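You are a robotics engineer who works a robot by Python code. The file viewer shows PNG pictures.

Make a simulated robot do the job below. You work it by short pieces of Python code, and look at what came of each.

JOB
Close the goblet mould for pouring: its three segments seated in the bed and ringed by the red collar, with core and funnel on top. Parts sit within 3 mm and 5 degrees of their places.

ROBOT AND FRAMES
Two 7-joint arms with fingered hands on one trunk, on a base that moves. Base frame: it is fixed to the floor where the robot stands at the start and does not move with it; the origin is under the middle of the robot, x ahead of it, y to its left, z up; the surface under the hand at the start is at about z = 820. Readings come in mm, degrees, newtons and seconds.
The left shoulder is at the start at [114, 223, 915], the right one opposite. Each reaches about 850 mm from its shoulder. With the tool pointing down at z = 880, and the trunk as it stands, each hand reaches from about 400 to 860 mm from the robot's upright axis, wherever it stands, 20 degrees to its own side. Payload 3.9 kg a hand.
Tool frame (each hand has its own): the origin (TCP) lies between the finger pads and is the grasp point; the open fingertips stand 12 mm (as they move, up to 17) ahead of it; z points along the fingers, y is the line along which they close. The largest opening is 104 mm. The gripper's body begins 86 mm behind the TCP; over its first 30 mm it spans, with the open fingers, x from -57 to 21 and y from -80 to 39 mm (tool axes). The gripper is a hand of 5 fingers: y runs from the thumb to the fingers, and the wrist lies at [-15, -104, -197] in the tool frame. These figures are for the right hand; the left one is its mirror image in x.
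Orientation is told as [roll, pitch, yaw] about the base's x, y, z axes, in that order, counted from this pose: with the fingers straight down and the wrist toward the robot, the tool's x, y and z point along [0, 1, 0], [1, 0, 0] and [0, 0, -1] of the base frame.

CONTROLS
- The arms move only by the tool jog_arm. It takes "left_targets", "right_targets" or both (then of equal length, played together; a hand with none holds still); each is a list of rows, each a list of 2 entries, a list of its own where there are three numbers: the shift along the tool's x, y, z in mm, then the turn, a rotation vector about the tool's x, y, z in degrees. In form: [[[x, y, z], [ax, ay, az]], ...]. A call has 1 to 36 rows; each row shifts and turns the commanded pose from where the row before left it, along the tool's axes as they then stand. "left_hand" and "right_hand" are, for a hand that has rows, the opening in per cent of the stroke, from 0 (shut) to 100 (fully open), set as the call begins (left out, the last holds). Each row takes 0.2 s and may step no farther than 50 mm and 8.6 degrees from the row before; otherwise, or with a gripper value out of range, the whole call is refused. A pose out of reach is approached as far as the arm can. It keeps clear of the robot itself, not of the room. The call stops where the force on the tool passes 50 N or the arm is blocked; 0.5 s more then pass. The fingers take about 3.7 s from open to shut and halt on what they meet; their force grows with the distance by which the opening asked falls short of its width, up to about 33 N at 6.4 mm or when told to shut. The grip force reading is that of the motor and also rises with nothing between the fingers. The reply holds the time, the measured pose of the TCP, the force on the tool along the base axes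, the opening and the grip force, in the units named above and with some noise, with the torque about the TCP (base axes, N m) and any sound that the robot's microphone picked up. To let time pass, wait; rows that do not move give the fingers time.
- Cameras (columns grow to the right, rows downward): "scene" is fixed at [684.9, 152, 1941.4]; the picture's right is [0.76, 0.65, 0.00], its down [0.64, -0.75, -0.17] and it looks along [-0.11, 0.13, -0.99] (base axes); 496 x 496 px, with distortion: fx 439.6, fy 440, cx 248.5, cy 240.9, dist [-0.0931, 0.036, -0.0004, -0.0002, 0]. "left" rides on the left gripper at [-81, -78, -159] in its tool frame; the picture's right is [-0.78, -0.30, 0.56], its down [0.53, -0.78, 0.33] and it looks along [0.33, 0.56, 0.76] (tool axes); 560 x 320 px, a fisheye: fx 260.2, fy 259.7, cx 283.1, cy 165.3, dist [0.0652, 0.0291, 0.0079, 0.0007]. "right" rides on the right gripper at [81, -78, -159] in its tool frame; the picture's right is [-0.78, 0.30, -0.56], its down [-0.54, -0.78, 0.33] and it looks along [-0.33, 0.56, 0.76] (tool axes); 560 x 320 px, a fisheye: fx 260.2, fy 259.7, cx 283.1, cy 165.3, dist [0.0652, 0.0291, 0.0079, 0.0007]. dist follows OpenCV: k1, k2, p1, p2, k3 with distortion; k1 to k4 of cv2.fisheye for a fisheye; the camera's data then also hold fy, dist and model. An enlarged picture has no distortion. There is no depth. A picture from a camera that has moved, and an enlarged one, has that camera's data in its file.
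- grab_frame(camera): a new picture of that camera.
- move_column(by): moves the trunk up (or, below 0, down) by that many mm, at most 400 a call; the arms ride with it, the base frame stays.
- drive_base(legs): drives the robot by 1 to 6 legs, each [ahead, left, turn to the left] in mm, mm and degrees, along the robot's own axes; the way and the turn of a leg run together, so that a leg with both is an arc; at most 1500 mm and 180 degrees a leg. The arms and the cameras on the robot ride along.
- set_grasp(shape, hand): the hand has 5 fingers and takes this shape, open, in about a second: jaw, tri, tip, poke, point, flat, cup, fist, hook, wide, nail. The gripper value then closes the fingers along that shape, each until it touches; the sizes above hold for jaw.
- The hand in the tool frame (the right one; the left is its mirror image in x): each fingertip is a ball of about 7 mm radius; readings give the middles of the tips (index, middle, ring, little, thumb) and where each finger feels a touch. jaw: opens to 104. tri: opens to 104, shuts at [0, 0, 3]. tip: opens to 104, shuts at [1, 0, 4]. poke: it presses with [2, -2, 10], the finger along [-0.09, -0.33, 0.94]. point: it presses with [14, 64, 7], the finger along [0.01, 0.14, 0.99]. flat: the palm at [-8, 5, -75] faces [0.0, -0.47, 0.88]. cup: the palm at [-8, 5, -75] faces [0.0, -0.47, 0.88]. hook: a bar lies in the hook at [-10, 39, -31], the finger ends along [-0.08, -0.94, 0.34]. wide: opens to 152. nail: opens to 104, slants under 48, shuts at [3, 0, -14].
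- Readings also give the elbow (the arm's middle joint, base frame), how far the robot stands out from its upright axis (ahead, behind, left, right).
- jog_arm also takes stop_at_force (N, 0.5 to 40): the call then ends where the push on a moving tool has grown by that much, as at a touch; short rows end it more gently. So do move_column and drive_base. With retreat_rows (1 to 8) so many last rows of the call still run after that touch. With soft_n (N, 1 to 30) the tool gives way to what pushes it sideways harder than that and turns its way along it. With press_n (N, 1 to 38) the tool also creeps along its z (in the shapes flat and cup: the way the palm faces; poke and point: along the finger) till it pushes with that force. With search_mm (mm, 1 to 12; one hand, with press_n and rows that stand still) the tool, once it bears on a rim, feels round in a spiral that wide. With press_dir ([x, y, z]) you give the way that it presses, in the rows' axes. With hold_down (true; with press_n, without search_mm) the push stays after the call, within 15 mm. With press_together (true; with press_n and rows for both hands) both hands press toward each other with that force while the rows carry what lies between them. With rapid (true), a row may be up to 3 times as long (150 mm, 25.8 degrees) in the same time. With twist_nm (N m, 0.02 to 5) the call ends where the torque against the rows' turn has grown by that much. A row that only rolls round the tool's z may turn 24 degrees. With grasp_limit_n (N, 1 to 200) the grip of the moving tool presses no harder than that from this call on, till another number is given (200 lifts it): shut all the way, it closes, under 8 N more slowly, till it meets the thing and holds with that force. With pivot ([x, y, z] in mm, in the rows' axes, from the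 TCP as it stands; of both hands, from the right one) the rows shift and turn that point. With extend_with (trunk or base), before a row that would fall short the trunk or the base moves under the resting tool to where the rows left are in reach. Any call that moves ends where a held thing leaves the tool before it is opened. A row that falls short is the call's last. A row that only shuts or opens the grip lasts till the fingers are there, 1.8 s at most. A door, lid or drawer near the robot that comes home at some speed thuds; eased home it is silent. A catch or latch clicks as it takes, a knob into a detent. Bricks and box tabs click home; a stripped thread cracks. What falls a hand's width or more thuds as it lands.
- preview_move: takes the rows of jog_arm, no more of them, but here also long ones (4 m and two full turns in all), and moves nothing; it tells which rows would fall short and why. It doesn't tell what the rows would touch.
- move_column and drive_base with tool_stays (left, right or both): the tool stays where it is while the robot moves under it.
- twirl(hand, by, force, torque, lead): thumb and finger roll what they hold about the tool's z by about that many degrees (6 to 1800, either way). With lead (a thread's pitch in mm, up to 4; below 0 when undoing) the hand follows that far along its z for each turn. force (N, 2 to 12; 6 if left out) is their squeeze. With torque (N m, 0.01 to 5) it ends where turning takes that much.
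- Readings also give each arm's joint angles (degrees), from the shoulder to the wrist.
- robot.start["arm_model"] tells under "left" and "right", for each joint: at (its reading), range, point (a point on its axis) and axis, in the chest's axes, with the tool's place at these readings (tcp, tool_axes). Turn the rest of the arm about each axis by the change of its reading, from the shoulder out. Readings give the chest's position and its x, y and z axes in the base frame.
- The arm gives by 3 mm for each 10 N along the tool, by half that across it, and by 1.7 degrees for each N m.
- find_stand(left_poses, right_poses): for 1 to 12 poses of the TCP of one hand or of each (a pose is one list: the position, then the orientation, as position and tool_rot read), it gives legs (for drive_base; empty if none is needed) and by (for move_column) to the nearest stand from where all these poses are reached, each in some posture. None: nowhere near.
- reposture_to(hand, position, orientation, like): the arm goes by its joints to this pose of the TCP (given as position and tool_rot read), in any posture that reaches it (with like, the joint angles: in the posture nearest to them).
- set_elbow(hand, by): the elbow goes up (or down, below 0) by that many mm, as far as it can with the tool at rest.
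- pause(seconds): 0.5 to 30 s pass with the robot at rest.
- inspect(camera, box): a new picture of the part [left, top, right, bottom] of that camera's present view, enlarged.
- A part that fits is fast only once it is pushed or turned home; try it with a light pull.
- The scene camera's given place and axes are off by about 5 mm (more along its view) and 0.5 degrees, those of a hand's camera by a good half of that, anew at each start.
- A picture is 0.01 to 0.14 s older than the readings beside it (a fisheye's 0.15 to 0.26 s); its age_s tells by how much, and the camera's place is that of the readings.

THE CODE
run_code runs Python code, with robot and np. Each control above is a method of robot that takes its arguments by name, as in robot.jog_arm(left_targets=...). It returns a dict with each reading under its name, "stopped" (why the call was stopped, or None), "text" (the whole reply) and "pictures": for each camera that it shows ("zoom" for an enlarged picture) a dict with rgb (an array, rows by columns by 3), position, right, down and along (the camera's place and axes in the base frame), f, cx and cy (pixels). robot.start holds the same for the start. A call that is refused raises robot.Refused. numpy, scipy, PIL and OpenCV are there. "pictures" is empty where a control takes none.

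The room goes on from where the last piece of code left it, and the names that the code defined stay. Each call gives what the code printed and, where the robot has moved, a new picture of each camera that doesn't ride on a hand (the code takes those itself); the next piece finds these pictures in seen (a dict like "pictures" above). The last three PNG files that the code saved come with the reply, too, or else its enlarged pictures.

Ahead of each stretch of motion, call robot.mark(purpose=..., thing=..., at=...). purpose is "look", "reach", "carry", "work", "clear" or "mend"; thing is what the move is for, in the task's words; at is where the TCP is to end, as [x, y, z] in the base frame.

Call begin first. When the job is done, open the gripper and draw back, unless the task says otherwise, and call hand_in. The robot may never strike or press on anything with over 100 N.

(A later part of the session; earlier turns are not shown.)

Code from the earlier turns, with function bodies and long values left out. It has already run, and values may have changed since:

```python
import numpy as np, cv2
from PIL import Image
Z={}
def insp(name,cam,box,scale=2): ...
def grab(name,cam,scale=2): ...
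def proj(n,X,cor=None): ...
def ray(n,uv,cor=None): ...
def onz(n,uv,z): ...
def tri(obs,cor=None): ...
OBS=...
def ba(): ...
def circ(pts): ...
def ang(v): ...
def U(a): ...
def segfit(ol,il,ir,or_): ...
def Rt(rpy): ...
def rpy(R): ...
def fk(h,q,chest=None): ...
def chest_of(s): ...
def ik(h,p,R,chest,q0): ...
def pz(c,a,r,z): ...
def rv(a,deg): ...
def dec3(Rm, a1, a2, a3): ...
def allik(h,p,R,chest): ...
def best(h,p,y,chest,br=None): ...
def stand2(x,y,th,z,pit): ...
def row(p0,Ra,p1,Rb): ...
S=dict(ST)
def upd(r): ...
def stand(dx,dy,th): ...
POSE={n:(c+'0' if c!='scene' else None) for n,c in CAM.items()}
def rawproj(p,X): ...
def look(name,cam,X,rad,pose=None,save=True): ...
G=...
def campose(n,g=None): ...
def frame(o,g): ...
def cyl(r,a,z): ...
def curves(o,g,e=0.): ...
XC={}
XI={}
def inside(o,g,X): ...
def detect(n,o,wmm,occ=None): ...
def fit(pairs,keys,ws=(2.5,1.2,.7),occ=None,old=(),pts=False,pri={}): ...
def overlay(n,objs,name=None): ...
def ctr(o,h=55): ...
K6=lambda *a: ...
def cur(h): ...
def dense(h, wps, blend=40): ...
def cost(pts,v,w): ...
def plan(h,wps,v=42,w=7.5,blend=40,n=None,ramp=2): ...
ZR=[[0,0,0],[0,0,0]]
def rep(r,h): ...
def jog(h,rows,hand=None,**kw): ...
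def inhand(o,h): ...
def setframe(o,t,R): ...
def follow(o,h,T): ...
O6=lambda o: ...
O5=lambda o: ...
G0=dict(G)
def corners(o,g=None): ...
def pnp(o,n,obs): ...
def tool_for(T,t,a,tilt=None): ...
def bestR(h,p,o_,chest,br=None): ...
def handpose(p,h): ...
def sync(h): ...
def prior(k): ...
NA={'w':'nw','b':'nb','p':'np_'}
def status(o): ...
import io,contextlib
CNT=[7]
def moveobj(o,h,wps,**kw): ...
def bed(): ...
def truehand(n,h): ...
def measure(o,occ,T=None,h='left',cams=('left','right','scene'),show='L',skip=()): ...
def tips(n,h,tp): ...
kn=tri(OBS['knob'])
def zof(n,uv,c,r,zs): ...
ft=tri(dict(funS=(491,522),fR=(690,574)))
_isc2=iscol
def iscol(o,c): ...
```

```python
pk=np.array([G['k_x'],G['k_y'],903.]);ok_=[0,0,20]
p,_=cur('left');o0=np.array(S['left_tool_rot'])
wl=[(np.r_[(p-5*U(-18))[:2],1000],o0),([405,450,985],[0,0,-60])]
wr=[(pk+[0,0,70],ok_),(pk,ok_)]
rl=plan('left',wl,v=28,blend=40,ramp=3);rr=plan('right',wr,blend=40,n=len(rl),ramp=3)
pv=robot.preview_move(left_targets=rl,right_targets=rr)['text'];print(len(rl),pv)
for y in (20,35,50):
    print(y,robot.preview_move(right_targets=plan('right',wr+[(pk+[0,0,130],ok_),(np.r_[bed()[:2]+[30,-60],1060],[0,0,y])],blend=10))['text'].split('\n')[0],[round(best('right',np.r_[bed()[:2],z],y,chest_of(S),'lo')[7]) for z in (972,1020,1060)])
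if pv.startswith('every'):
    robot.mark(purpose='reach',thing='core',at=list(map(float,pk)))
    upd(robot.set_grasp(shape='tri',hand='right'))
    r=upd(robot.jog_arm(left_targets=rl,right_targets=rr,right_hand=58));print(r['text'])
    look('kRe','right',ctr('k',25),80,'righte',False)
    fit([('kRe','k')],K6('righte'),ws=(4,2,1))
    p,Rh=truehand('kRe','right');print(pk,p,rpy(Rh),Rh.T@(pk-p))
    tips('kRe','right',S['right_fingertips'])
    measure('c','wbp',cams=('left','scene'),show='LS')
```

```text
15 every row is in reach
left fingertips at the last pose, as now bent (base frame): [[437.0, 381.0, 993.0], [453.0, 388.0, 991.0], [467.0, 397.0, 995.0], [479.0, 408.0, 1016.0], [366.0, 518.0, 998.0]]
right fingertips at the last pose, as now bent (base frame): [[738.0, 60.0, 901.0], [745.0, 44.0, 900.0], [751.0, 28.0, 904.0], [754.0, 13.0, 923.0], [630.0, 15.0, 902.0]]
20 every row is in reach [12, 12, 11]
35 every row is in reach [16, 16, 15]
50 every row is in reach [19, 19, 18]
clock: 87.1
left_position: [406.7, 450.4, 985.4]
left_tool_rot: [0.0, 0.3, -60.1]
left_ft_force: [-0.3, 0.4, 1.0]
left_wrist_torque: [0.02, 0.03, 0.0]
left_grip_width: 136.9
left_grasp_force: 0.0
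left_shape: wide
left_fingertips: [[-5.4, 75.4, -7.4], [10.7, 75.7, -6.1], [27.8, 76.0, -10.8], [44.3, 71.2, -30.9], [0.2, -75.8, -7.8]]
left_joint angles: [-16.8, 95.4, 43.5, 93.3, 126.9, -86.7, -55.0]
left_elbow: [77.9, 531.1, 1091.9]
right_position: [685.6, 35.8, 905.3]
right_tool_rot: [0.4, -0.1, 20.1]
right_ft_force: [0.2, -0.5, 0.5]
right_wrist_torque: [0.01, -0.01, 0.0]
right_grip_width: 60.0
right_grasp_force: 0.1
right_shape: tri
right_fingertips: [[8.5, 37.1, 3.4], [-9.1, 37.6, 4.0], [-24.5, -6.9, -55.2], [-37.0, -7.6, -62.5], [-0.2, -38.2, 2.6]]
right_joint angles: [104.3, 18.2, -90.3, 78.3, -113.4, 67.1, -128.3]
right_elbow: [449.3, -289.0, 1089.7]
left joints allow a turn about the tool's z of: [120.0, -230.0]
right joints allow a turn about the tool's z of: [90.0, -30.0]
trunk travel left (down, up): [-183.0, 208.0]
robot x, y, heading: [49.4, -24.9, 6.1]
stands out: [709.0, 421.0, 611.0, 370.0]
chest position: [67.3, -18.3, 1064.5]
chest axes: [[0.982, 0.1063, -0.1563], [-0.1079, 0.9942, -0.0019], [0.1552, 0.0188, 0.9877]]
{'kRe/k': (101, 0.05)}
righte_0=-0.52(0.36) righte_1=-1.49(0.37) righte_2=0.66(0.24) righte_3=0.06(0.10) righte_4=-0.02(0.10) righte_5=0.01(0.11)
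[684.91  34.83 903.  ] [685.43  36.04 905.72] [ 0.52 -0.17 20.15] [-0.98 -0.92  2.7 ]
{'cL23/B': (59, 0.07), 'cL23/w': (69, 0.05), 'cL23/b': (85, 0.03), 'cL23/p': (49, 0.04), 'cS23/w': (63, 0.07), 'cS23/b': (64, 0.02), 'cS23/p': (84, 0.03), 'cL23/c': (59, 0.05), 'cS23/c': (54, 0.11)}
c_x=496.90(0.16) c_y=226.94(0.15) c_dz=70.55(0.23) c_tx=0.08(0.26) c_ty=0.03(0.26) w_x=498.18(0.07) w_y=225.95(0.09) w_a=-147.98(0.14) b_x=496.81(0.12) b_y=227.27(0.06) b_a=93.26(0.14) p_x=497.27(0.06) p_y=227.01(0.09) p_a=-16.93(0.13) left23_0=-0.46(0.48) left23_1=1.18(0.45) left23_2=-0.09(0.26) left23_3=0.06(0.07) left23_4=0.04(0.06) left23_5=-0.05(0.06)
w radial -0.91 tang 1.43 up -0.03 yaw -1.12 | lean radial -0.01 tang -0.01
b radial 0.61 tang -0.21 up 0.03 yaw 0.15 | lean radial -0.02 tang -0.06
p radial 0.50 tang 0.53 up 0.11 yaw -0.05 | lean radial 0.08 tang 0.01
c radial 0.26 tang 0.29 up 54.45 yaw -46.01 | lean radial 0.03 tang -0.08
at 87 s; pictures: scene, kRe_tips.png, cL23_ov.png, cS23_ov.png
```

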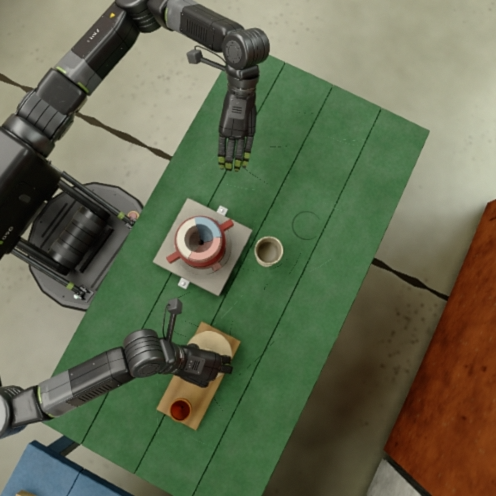

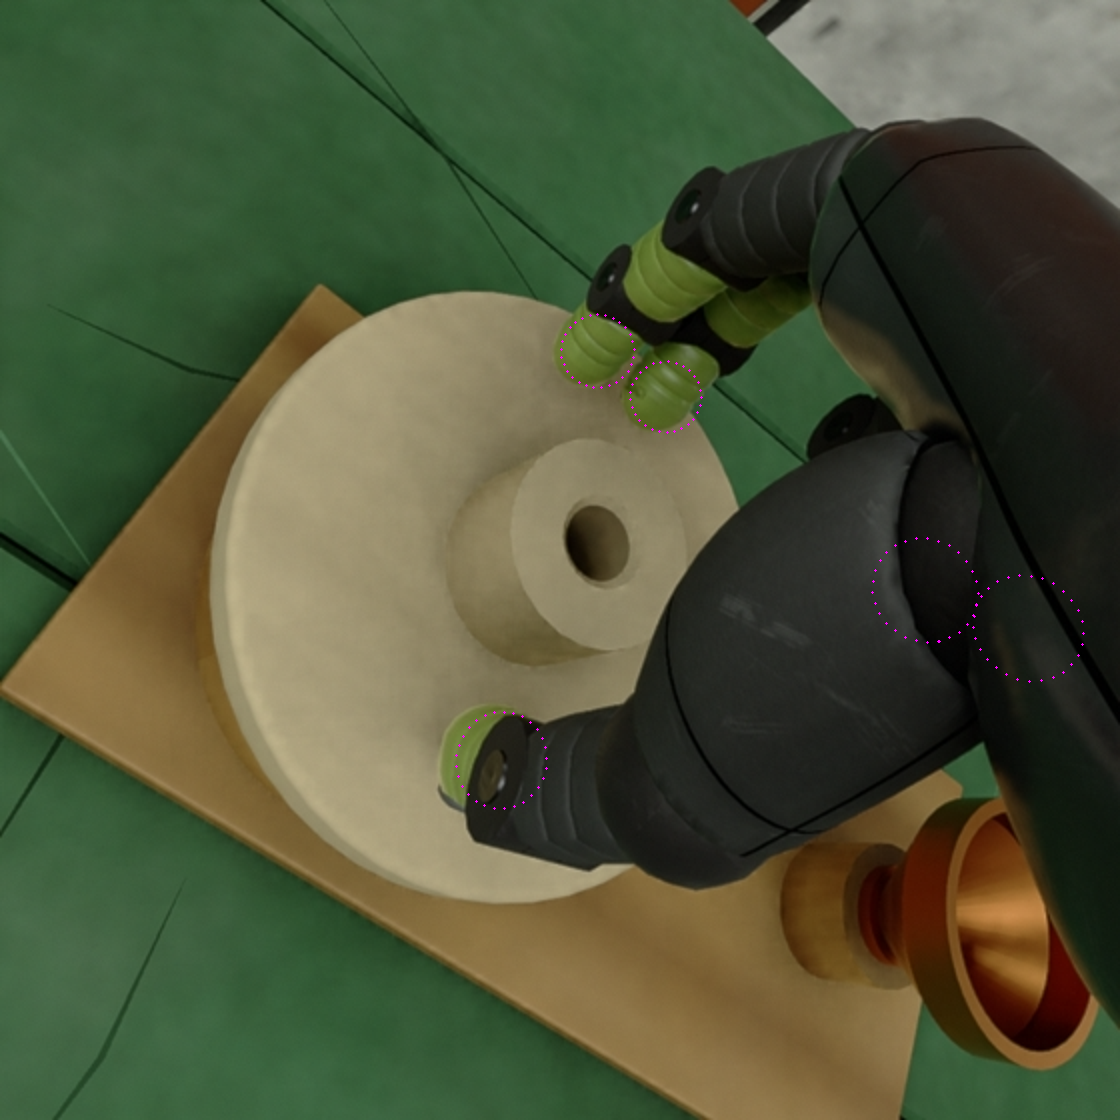

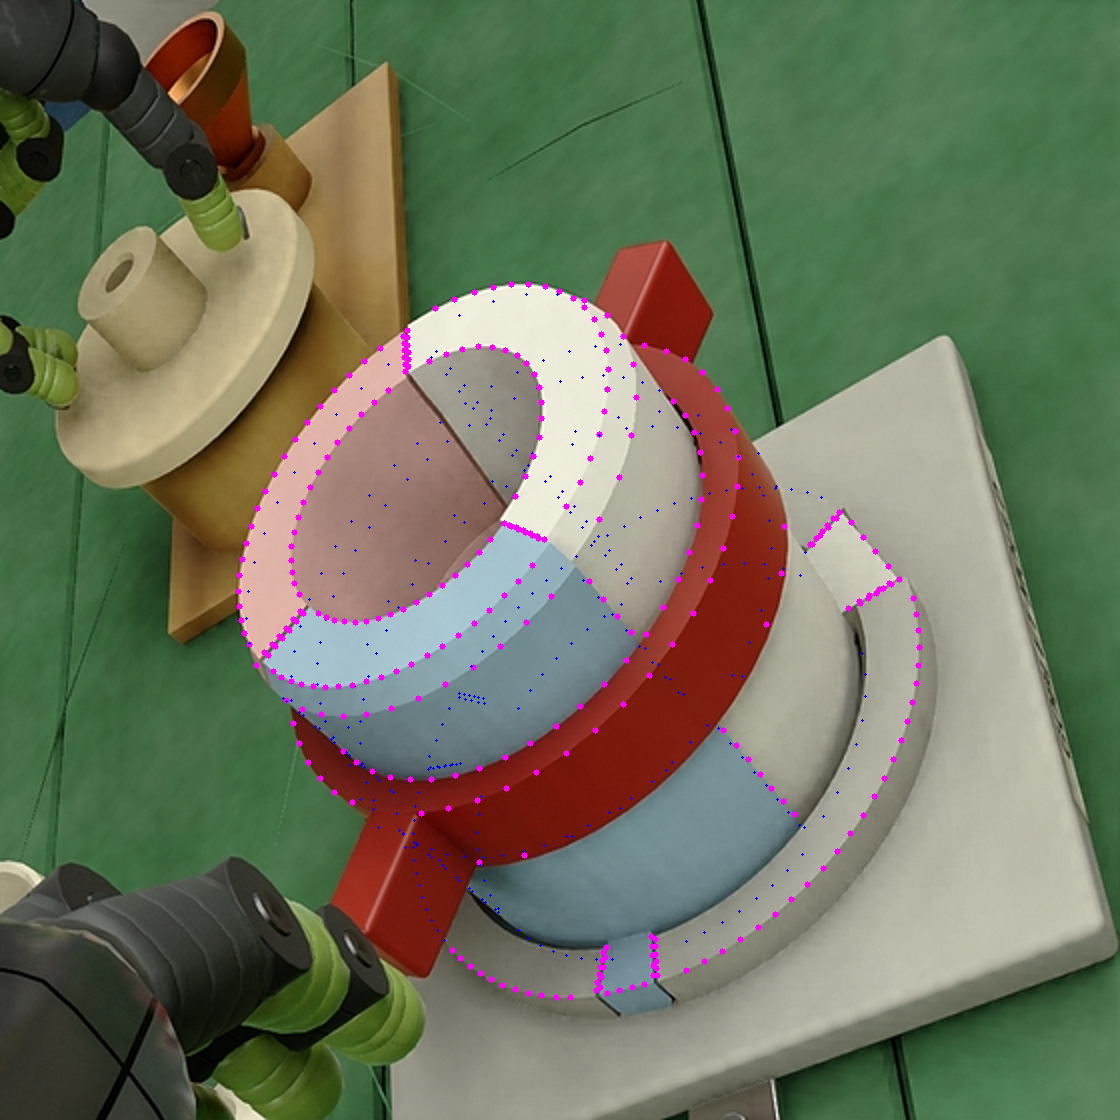

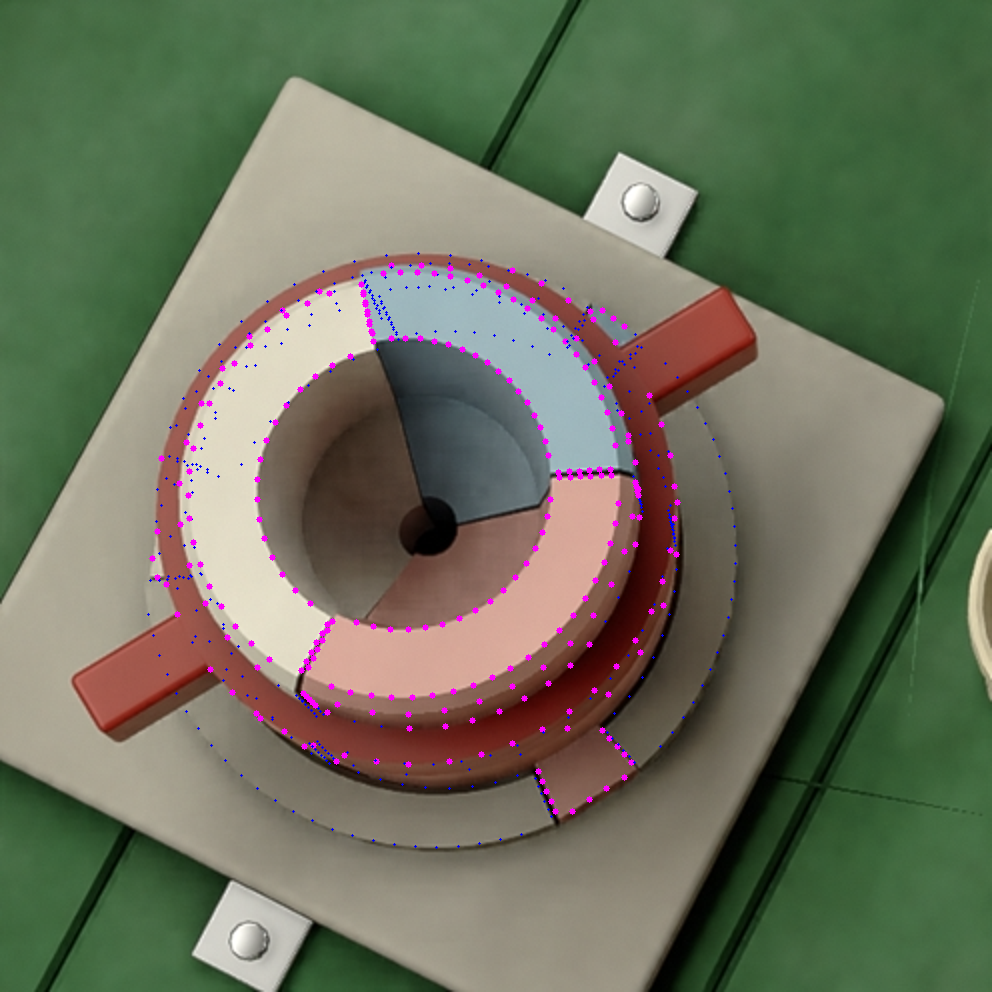

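```python
look('cLz','left',bed()+[0,0,65],62,'left23',False)
look('cSz','scene',bed()+[0,0,65],62,None,False)
look('cRz','right',bed()+[0,0,65],75,'righte',False)
G['c_dz']-=1
fit([('cLz','c'),('cSz','c')],O5('c'),ws=(2.5,1.5,.8),occ='wbp');status('c')
overlay('cLz','c');overlay('cSz','c')
if 'cRz' in Z: overlay('cRz','c')
```

```text
cRz out of view
{'cLz/c': (55, 0.04), 'cSz/c': (47, 0.06)}
c_x=496.98(0.16) c_y=226.89(0.15) c_dz=70.47(0.23) c_tx=0.11(0.25) c_ty=0.10(0.26)
c radial 0.35 tang 0.24 up 54.37 yaw -46.01 | lean radial 0.10 tang -0.11
at 87 s; pictures: cLz_ov.png, cSz_ov.png
```

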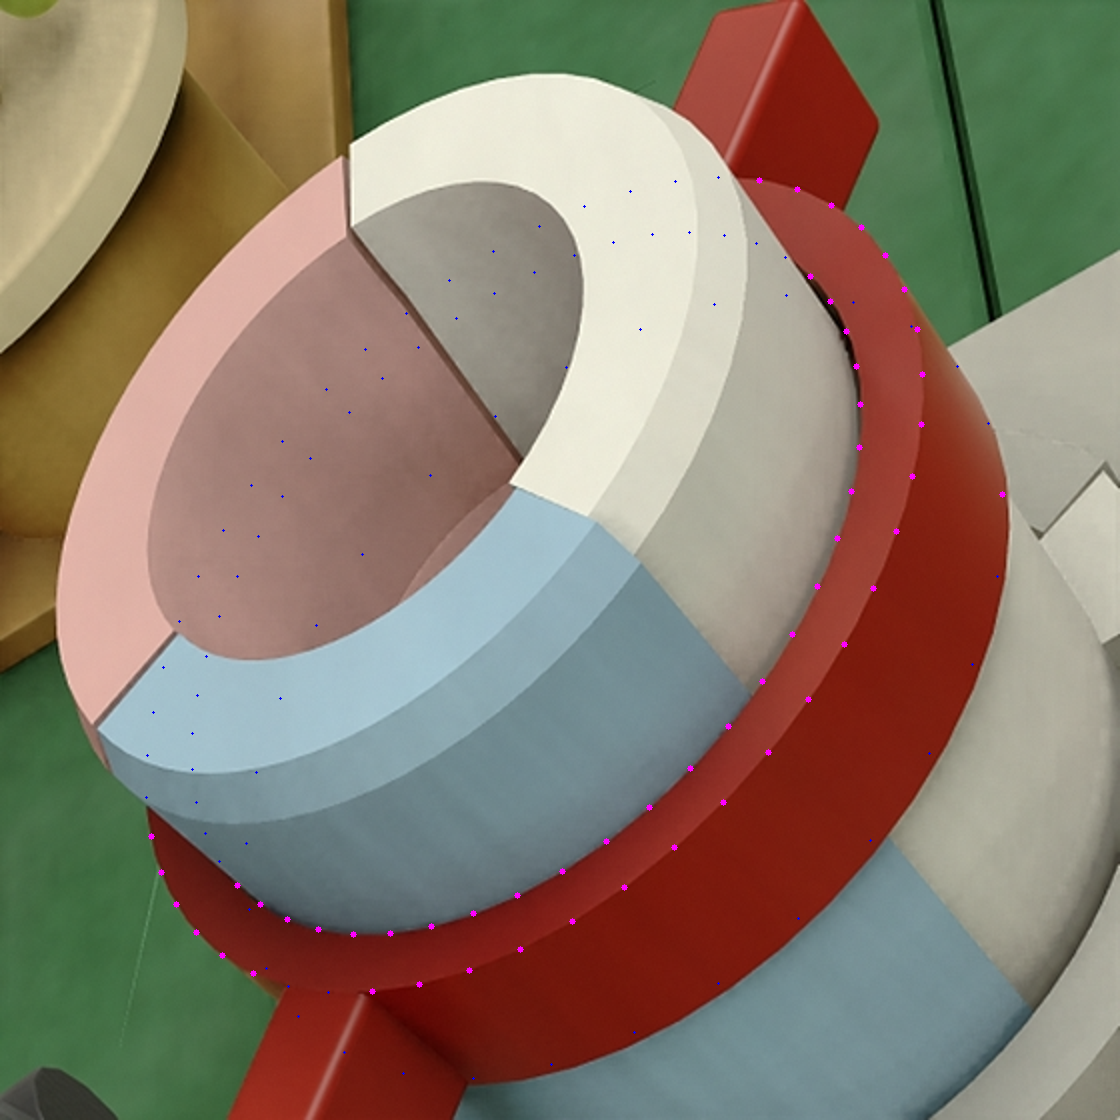

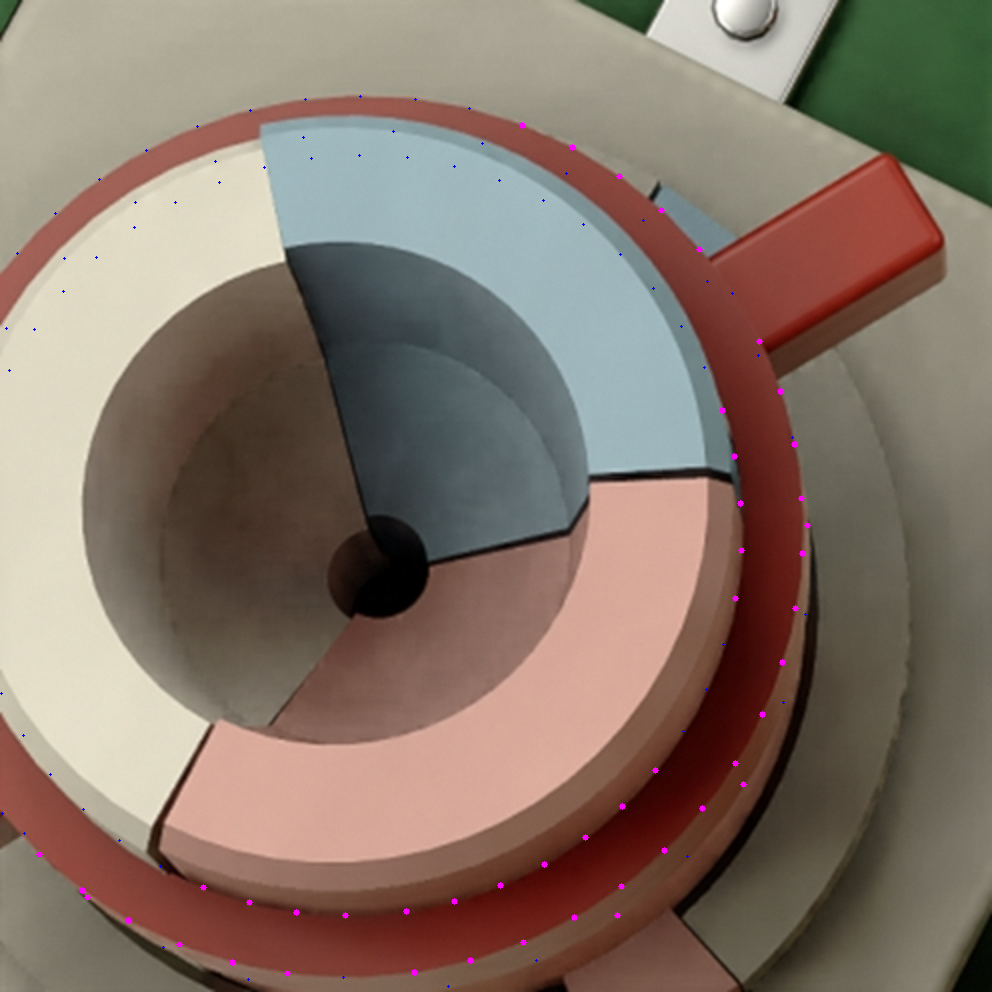

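```python
G['c_dz']-=2;G['c_h']=24
fit([('cLz','c'),('cSz','c'),('cL23','c')],O5('c')+['c_h','c_ri','c_ro'],ws=(1.5,.8),occ='wbp');status('c');print('shoulder',G['hs'])
overlay('cLz','c')
keep=dict(G)
G.update(c_x=G0['c_x'],c_y=G0['c_y'],c_dz=-1,c_tx=0,c_ty=0)
fit([('cS1','c'),('cL1','c'),('collarL','c'),('cLb','c')],['c_x','c_y','c_dz','c_h']+K6('leftb'),ws=(2,1.5,.8))
overlay('cL1','c')
G.update(keep)
```

```text
{'cLz/c': (64, 0.03), 'cSz/c': (47, 0.05), 'cL23/c': (65, 0.03)}
c_x=496.98(0.13) c_y=226.86(0.13) c_dz=68.61(0.20) c_tx=0.06(0.19) c_ty=0.06(0.19) c_h=23.92(0.20) c_ri=52.58(0.08) c_ro=60.85(0.06)
c radial 0.35 tang 0.21 up 52.51 yaw -46.01 | lean radial 0.06 tang -0.06
shoulder 52.505922026960405
{'cS1/c': (103, 0.06), 'cL1/c': (106, 0.03), 'collarL/c': (61, 0.05), 'cLb/c': (90, 0.03)}
c_x=415.86(0.04) c_y=640.93(0.05) c_dz=-1.84(0.38) c_h=23.76(0.36) leftb_0=-0.26(0.47) leftb_1=-1.44(0.47) leftb_2=0.30(0.26) leftb_3=0.05(0.11) leftb_4=0.01(0.10) leftb_5=-0.01(0.12)
at 87 s; pictures: cLz_ov.png, cL1_ov.png
```

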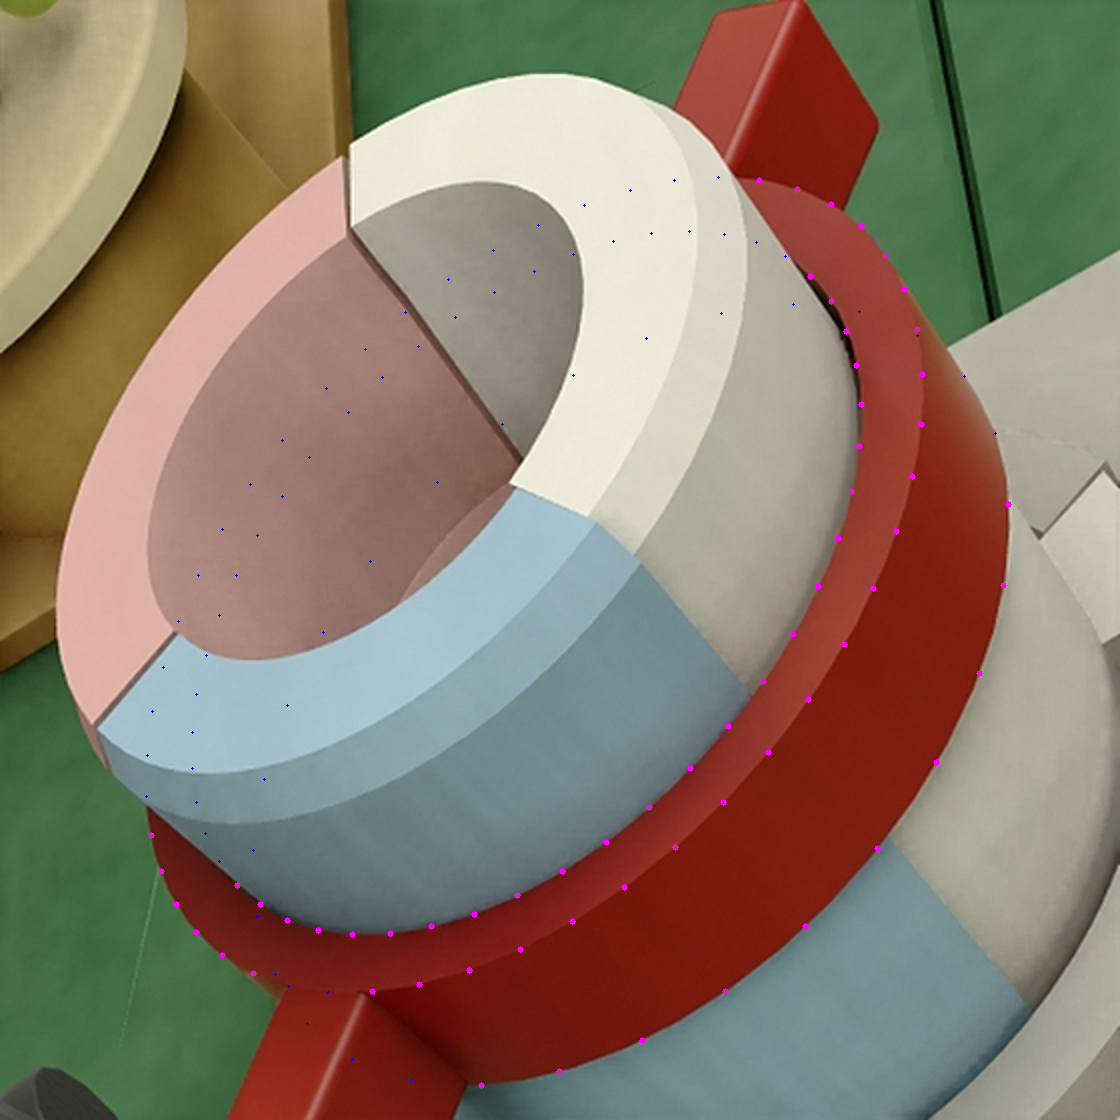

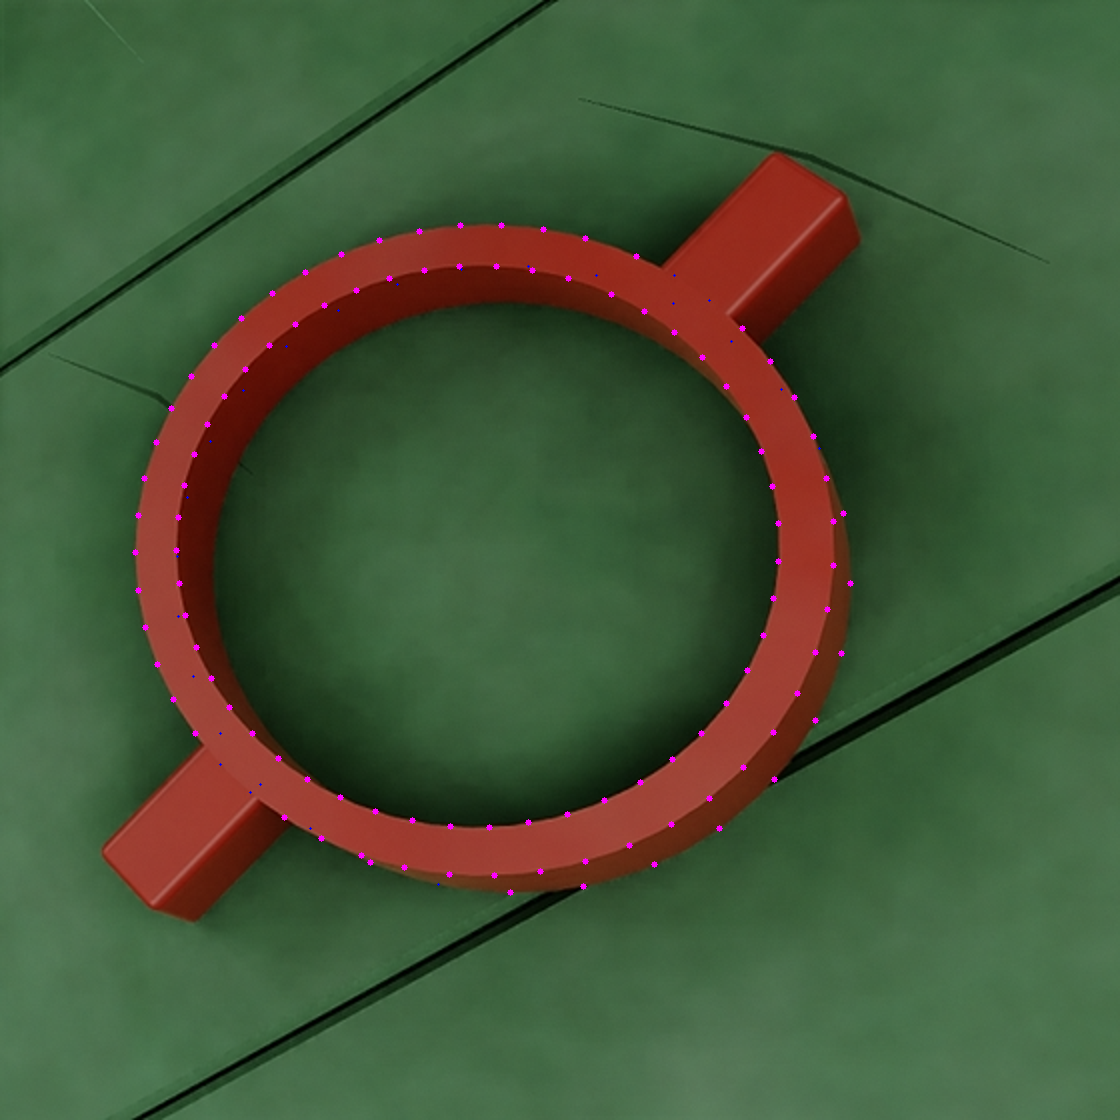

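```python
jog('right',[[[-1,-1.6,3.8],[0,0,0]]]+[ZR]*6,hand=0,grasp_limit_n=22)
G['nk']=0.;NA['k']='nk'
T=inhand('k','right')
pe,oe=tool_for(T,bed()+[0.7,0,G['H']+62],22);print(pe,oe)
p,_=cur('right');o0=np.array(S['right_tool_rot'])
rows=plan('right',[(p+[0,0,60],o0),(p+[0,0,145],o0),(pe+[0,0,16],oe),(pe,oe)],v=28,w=7,blend=[5,70,16],ramp=4)
pv=robot.preview_move(right_targets=rows)['text'];print(len(rows),pv)
if pv.startswith('every') and 24<S['right_grip_width']<38 and S['right_grasp_force']>15:
    robot.mark(purpose='carry',thing='core',at=list(map(float,pe-[0,0,62])))
    jog('right',rows);follow('k','right',T)
    look('kLf','left',bed()+[0,0,140],100,'left23',False);look('kRf','right',ctr('k',0),100,'rightf',False);look('kSf','scene',ctr('k',0),100,None,False)
    for n in ('kLf','kRf','kSf'):overlay(n,'k')
```

```text
stopped: None
right_position: [683.2, 34.4, 900.3]
right_tool_rot: [0.4, -0.1, 20.2]
right_ft_force: [0.1, 0.3, -0.7]
right_mean force: [0.27, 0.12, -0.11]
right_wrist_torque: [0.02, -0.01, 0.03]
right_grip_width: 28.1
right_grasp_force: 17.7
right_shape: tri
right_fingertips: [[9.5, 19.9, 3.3], [-8.6, 20.9, 3.4], [-25.9, -6.7, -57.7], [-36.3, -8.1, -63.7], [0.6, -22.0, 3.2]]
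right_touch: [[6.7, 16.9, 3.8], [-7.1, 17.1, 4.9], -, -, [1.2, -17.1, 3.6]]
right_joint angles: [103.8, 18.5, -90.5, 78.9, -113.8, 66.8, -127.9]
right_elbow: [452.1, -289.6, 1085.5]
right joints allow a turn about the tool's z of: [90.0, -30.0]
chest position: [67.4, -18.1, 1064.4]
[ 495.91  225.61 1032.31] [ 0.4 -0.1 42.2]
19 every row is in reach
right fingertips at the last pose, as now bent (base frame): [[507.0, 246.0, 1027.0], [520.0, 233.0, 1027.0], [510.0, 202.0, 1089.0], [516.0, 194.0, 1095.0], [482.0, 211.0, 1028.0]]
stopped: None
right_position: [497.3, 226.5, 1031.9]
right_tool_rot: [-0.2, 0.3, 41.7]
right_ft_force: [0.1, 0.2, -2.6]
right_wrist_torque: [-0.01, 0.02, 0.0]
right_grip_width: 24.2
right_grasp_force: 21.8
right_shape: tri
right_fingertips: [[9.1, 19.0, 3.3], [-9.7, 19.8, 3.8], [-24.6, -4.1, -65.1], [-37.1, -5.4, -71.4], [0.6, -22.0, 3.2]]
right_touch: [[7.1, 15.7, 3.9], [-7.6, 15.9, 4.1], -, -, [1.2, -18.0, 2.2]]
right_joint angles: [123.3, -5.1, -87.4, 78.2, -95.0, 71.4, -127.1]
right_elbow: [417.3, -158.2, 1192.7]
right joints allow a turn about the tool's z of: [40.0, -30.0]
chest position: [66.2, -18.2, 1066.2]
at 93 s; pictures: scene, kLf_ov.png, kRf_ov.png, kSf_ov.png
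```

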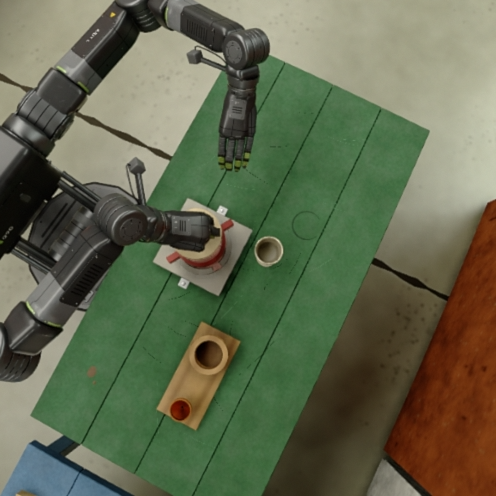

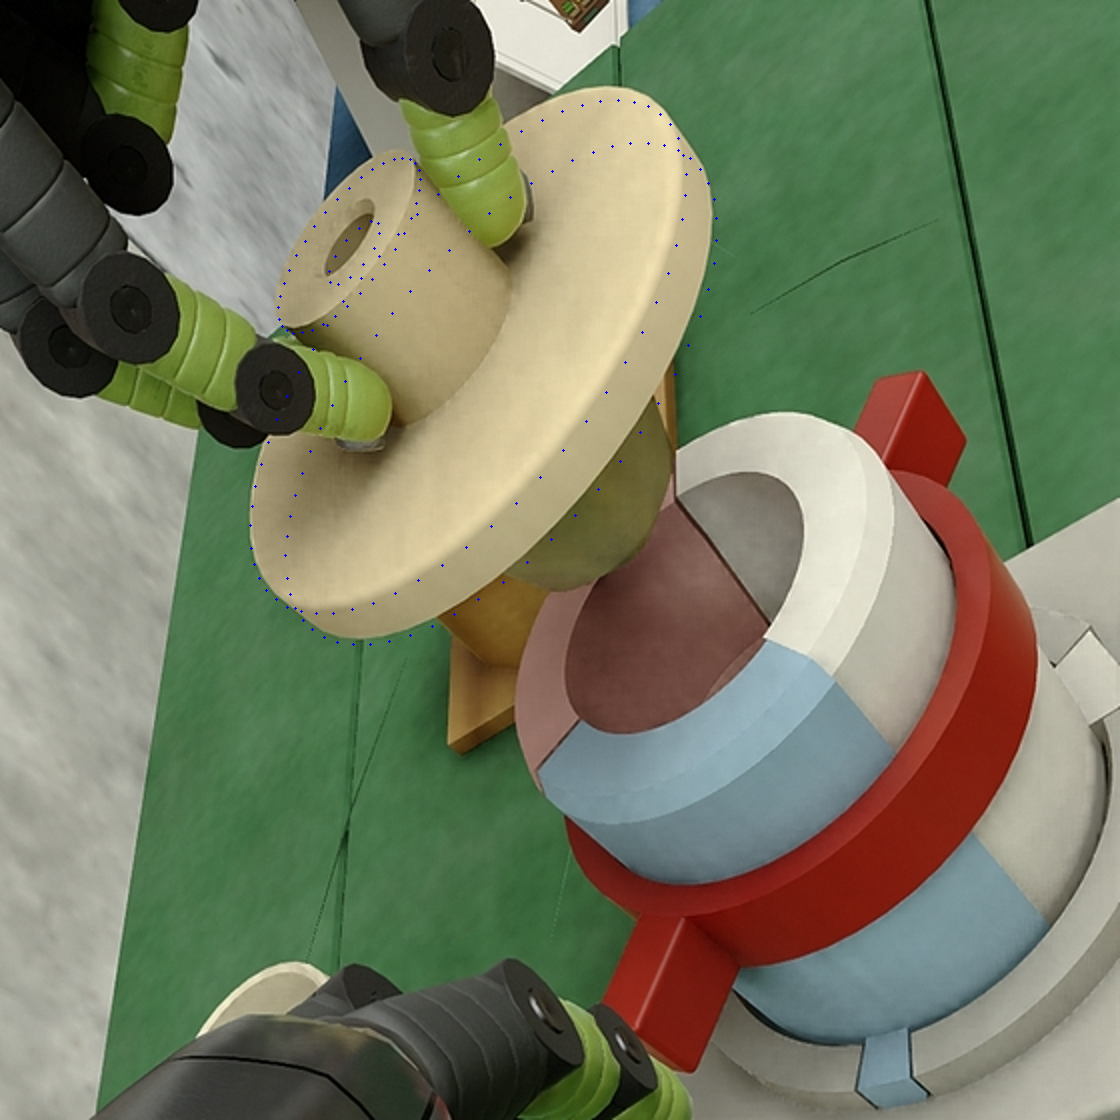

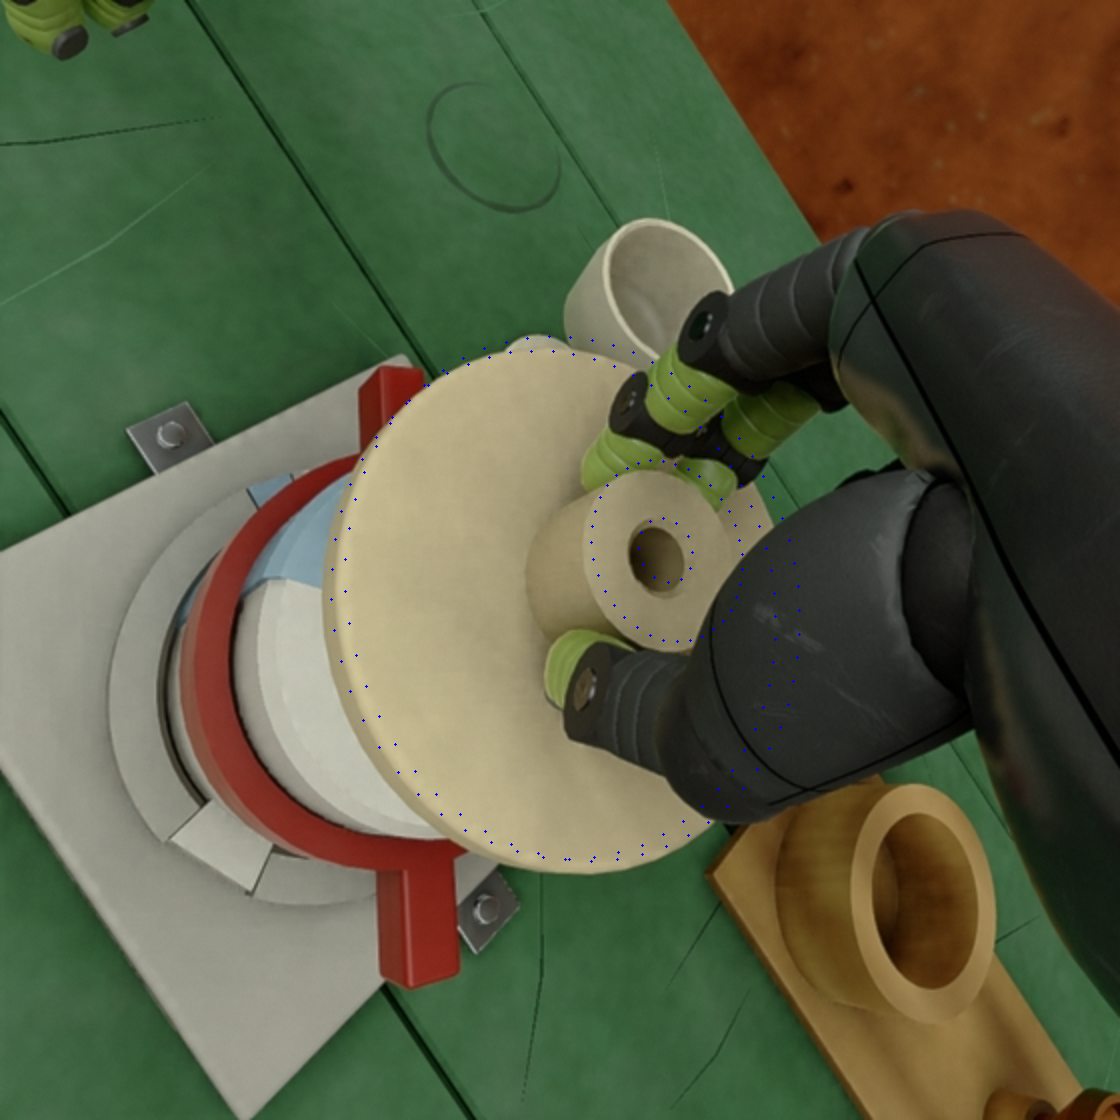

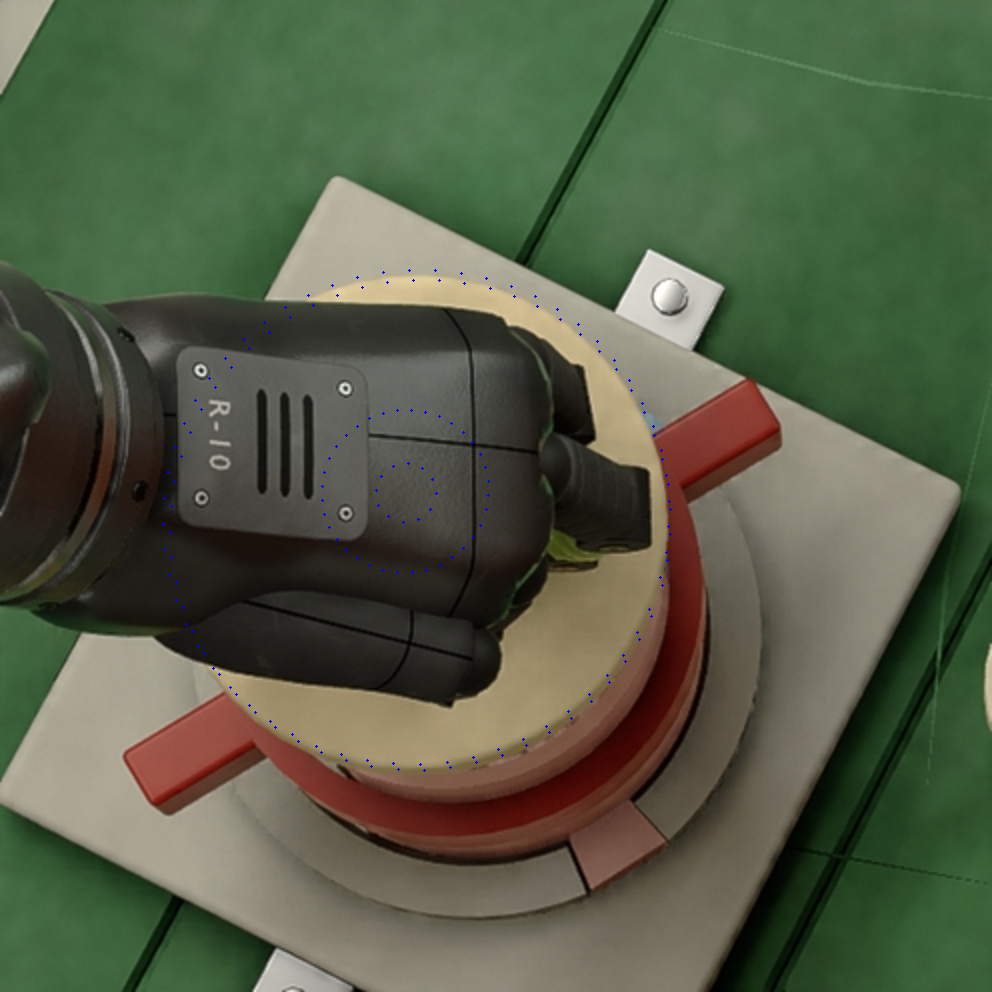

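```python
def meas2(o,T=None,occ='',show='L',h0=0,rad=85,scene=True):
    CNT[0]+=1;c=CNT[0]
    if T is not None: follow(o,'right',T)
    nl,nr,ns,nb=f'{o}L{c}',f'{o}R{c}',f'{o}S{c}',f'BR{c}'
    look(nl,'left',ctr(o,h0),rad,'left23',False);look(nr,'right',ctr(o,h0),rad,f'right{c}',False);look(ns,'scene',ctr(o,h0),rad,None,False);look(nb,'right',bed()+[0,0,50],110,f'right{c}',False)
    hb=[(nb,q) for q in 'Bwbc'];ho=[(nl,o),(nr,o)]+([(ns,o)] if scene else [])
    with contextlib.redirect_stdout(io.StringIO()):
        fit(hb,K6(f'right{c}'),ws=(3,1.5,.8),occ='Bwbpck'+o)
        fit(ho,O5(o),ws=(4,3,2,1.2) if o=='k' else (2.5,1.5,1.2),occ=occ)
    fit(ho,O5(o)+K6(f'right{c}'),ws=(1,.7),occ=occ,old=hb);status(o)
    for n in (nl,nr,ns):
        if n[1] in show: overlay(n,o)
MC=np.r_[np.mean([[G[q+'_x'],G[q+'_y']] for q in 'wbp'],0),bed()[2]+G['H']];print(MC)
meas2('k',show='')
T=inhand('k','right');ka=G['k_a']
rows=plan('right',[tool_for(T,MC+[0,0,48],ka),tool_for(T,MC+[0,0,13],ka)],v=9,w=2,ramp=1,blend=5)
jog('right',rows+[ZR]);meas2('k',T)
```

```text
[497.42 226.74 946.47]
{'kL24/k': (114, 0.11), 'kR24/k': (98, 0.07), 'kS24/k': (60, 0.19), 'BR24/B': (46, 0.08), 'BR24/w': (40, 0.07), 'BR24/b': (22, 0.07), 'BR24/c': (42, 0.03)}
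k_x=498.88(0.08) k_y=225.71(0.08) k_dz=186.01(0.07) k_tx=-1.60(0.11) k_ty=0.39(0.12) right24_0=3.14(0.20) right24_1=-1.27(0.25) right24_2=-0.58(0.22) right24_3=0.03(0.06) right24_4=-0.05(0.05) right24_5=0.06(0.06)
k radial 2.24 tang -0.94 up 169.91 yaw 21.50 | lean radial 0.39 tang 1.60
stopped: None
right_position: [496.6, 226.3, 983.3]
right_tool_rot: [1.2, -1.2, 41.7]
right_ft_force: [0.3, 0.3, -3.0]
right_wrist_torque: [-0.02, 0.03, 0.02]
right_grip_width: 23.6
right_grasp_force: 22.3
right_shape: tri
right_fingertips: [[9.1, 19.0, 3.3], [-7.6, 20.2, 4.2], [-24.6, -4.1, -65.1], [-37.1, -5.4, -71.4], [0.0, -22.9, 3.3]]
right_touch: [[7.1, 14.8, 3.3], [-6.8, 15.6, 3.3], -, -, [0.4, -17.6, 3.2]]
right_joint angles: [119.0, -3.5, -91.2, 84.2, -101.1, 66.4, -120.8]
right_elbow: [426.2, -166.6, 1173.8]
right joints allow a turn about the tool's z of: [50.0, -30.0]
chest position: [66.1, -18.2, 1066.2]
{'kL25/k': (114, 0.09), 'kR25/k': (99, 0.06), 'kS25/k': (64, 0.26), 'BR25/B': (44, 0.08), 'BR25/w': (29, 0.2), 'BR25/b': (11, 0.06), 'BR25/c': (39, 0.09)}
k_x=497.20(0.08) k_y=227.26(0.08) k_dz=136.56(0.08) k_tx=0.68(0.12) k_ty=0.10(0.13) right25_0=0.76(0.23) right25_1=-1.65(0.29) right25_2=-0.66(0.22) right25_3=0.08(0.07) right25_4=-0.04(0.06) right25_5=0.02(0.06)
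k radial 0.56 tang 0.61 up 120.46 yaw 21.52 | lean radial 0.10 tang -0.68
at 95 s; pictures: scene, kL25_ov.png
```

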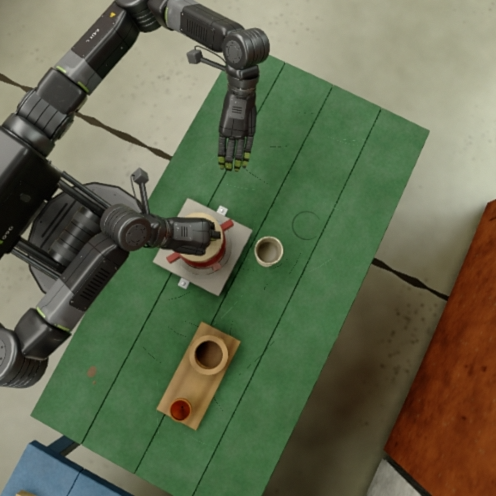

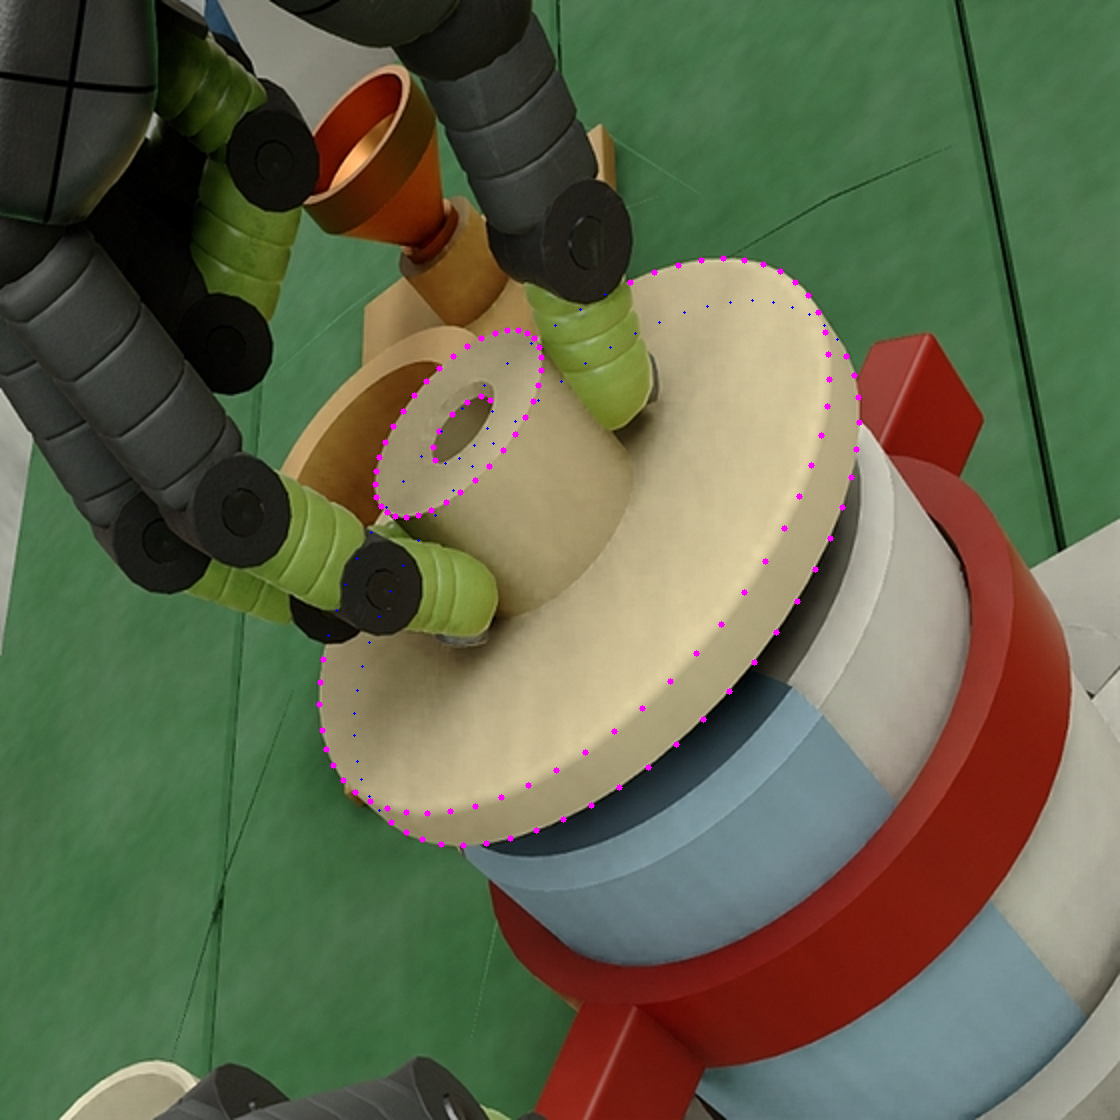

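```python
T=inhand('k','right');ka=G['k_a']
rows=plan('right',[tool_for(T,MC+[-.3,0,9],ka),tool_for(T,MC+[-.3,0,-2],ka)],v=3,w=1,ramp=1,blend=2)
jog('right',rows+[ZR]*2,stop_at_force=8);meas2('k',T)
```

```text
stopped: None
right_position: [498.3, 226.9, 970.0]
right_tool_rot: [0.7, -1.3, 41.6]
right_ft_force: [1.6, 0.5, 3.7]
right_mean force: [1.27, 0.4, 3.84]
right_wrist_torque: [0.01, 0.02, 0.02]
right_grip_width: 23.8
right_grasp_force: 21.5
right_shape: tri
right_fingertips: [[9.1, 19.0, 3.3], [-8.9, 19.4, 3.8], [-24.6, -4.1, -65.1], [-37.1, -5.4, -71.4], [0.1, -22.3, 2.4]]
right_touch: [[6.8, 14.6, 4.4], [-7.1, 16.8, 3.9], -, -, [1.7, -18.3, 3.6]]
right_joint angles: [118.2, -3.7, -92.3, 84.8, -102.5, 65.8, -119.9]
right_elbow: [427.8, -163.9, 1169.1]
right joints allow a turn about the tool's z of: [50.0, -30.0]
chest position: [65.7, -18.5, 1066.3]
{'kL26/k': (115, 0.07), 'kR26/k': (98, 0.07), 'kS26/k': (61, 0.14), 'BR26/B': (45, 0.08), 'BR26/w': (23, 0.28), 'BR26/b': (10, 0.06), 'BR26/c': (38, 0.05)}
k_x=497.66(0.07) k_y=227.10(0.07) k_dz=123.24(0.08) k_tx=-0.16(0.11) k_ty=-0.16(0.12) right26_0=0.28(0.24) right26_1=0.22(0.29) right26_2=2.12(0.21) right26_3=0.06(0.07) right26_4=-0.00(0.06) right26_5=0.07(0.06)
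k radial 1.03 tang 0.45 up 107.14 yaw 21.41 | lean radial -0.16 tang 0.16
at 97 s; pictures: scene, kL26_ov.png
```

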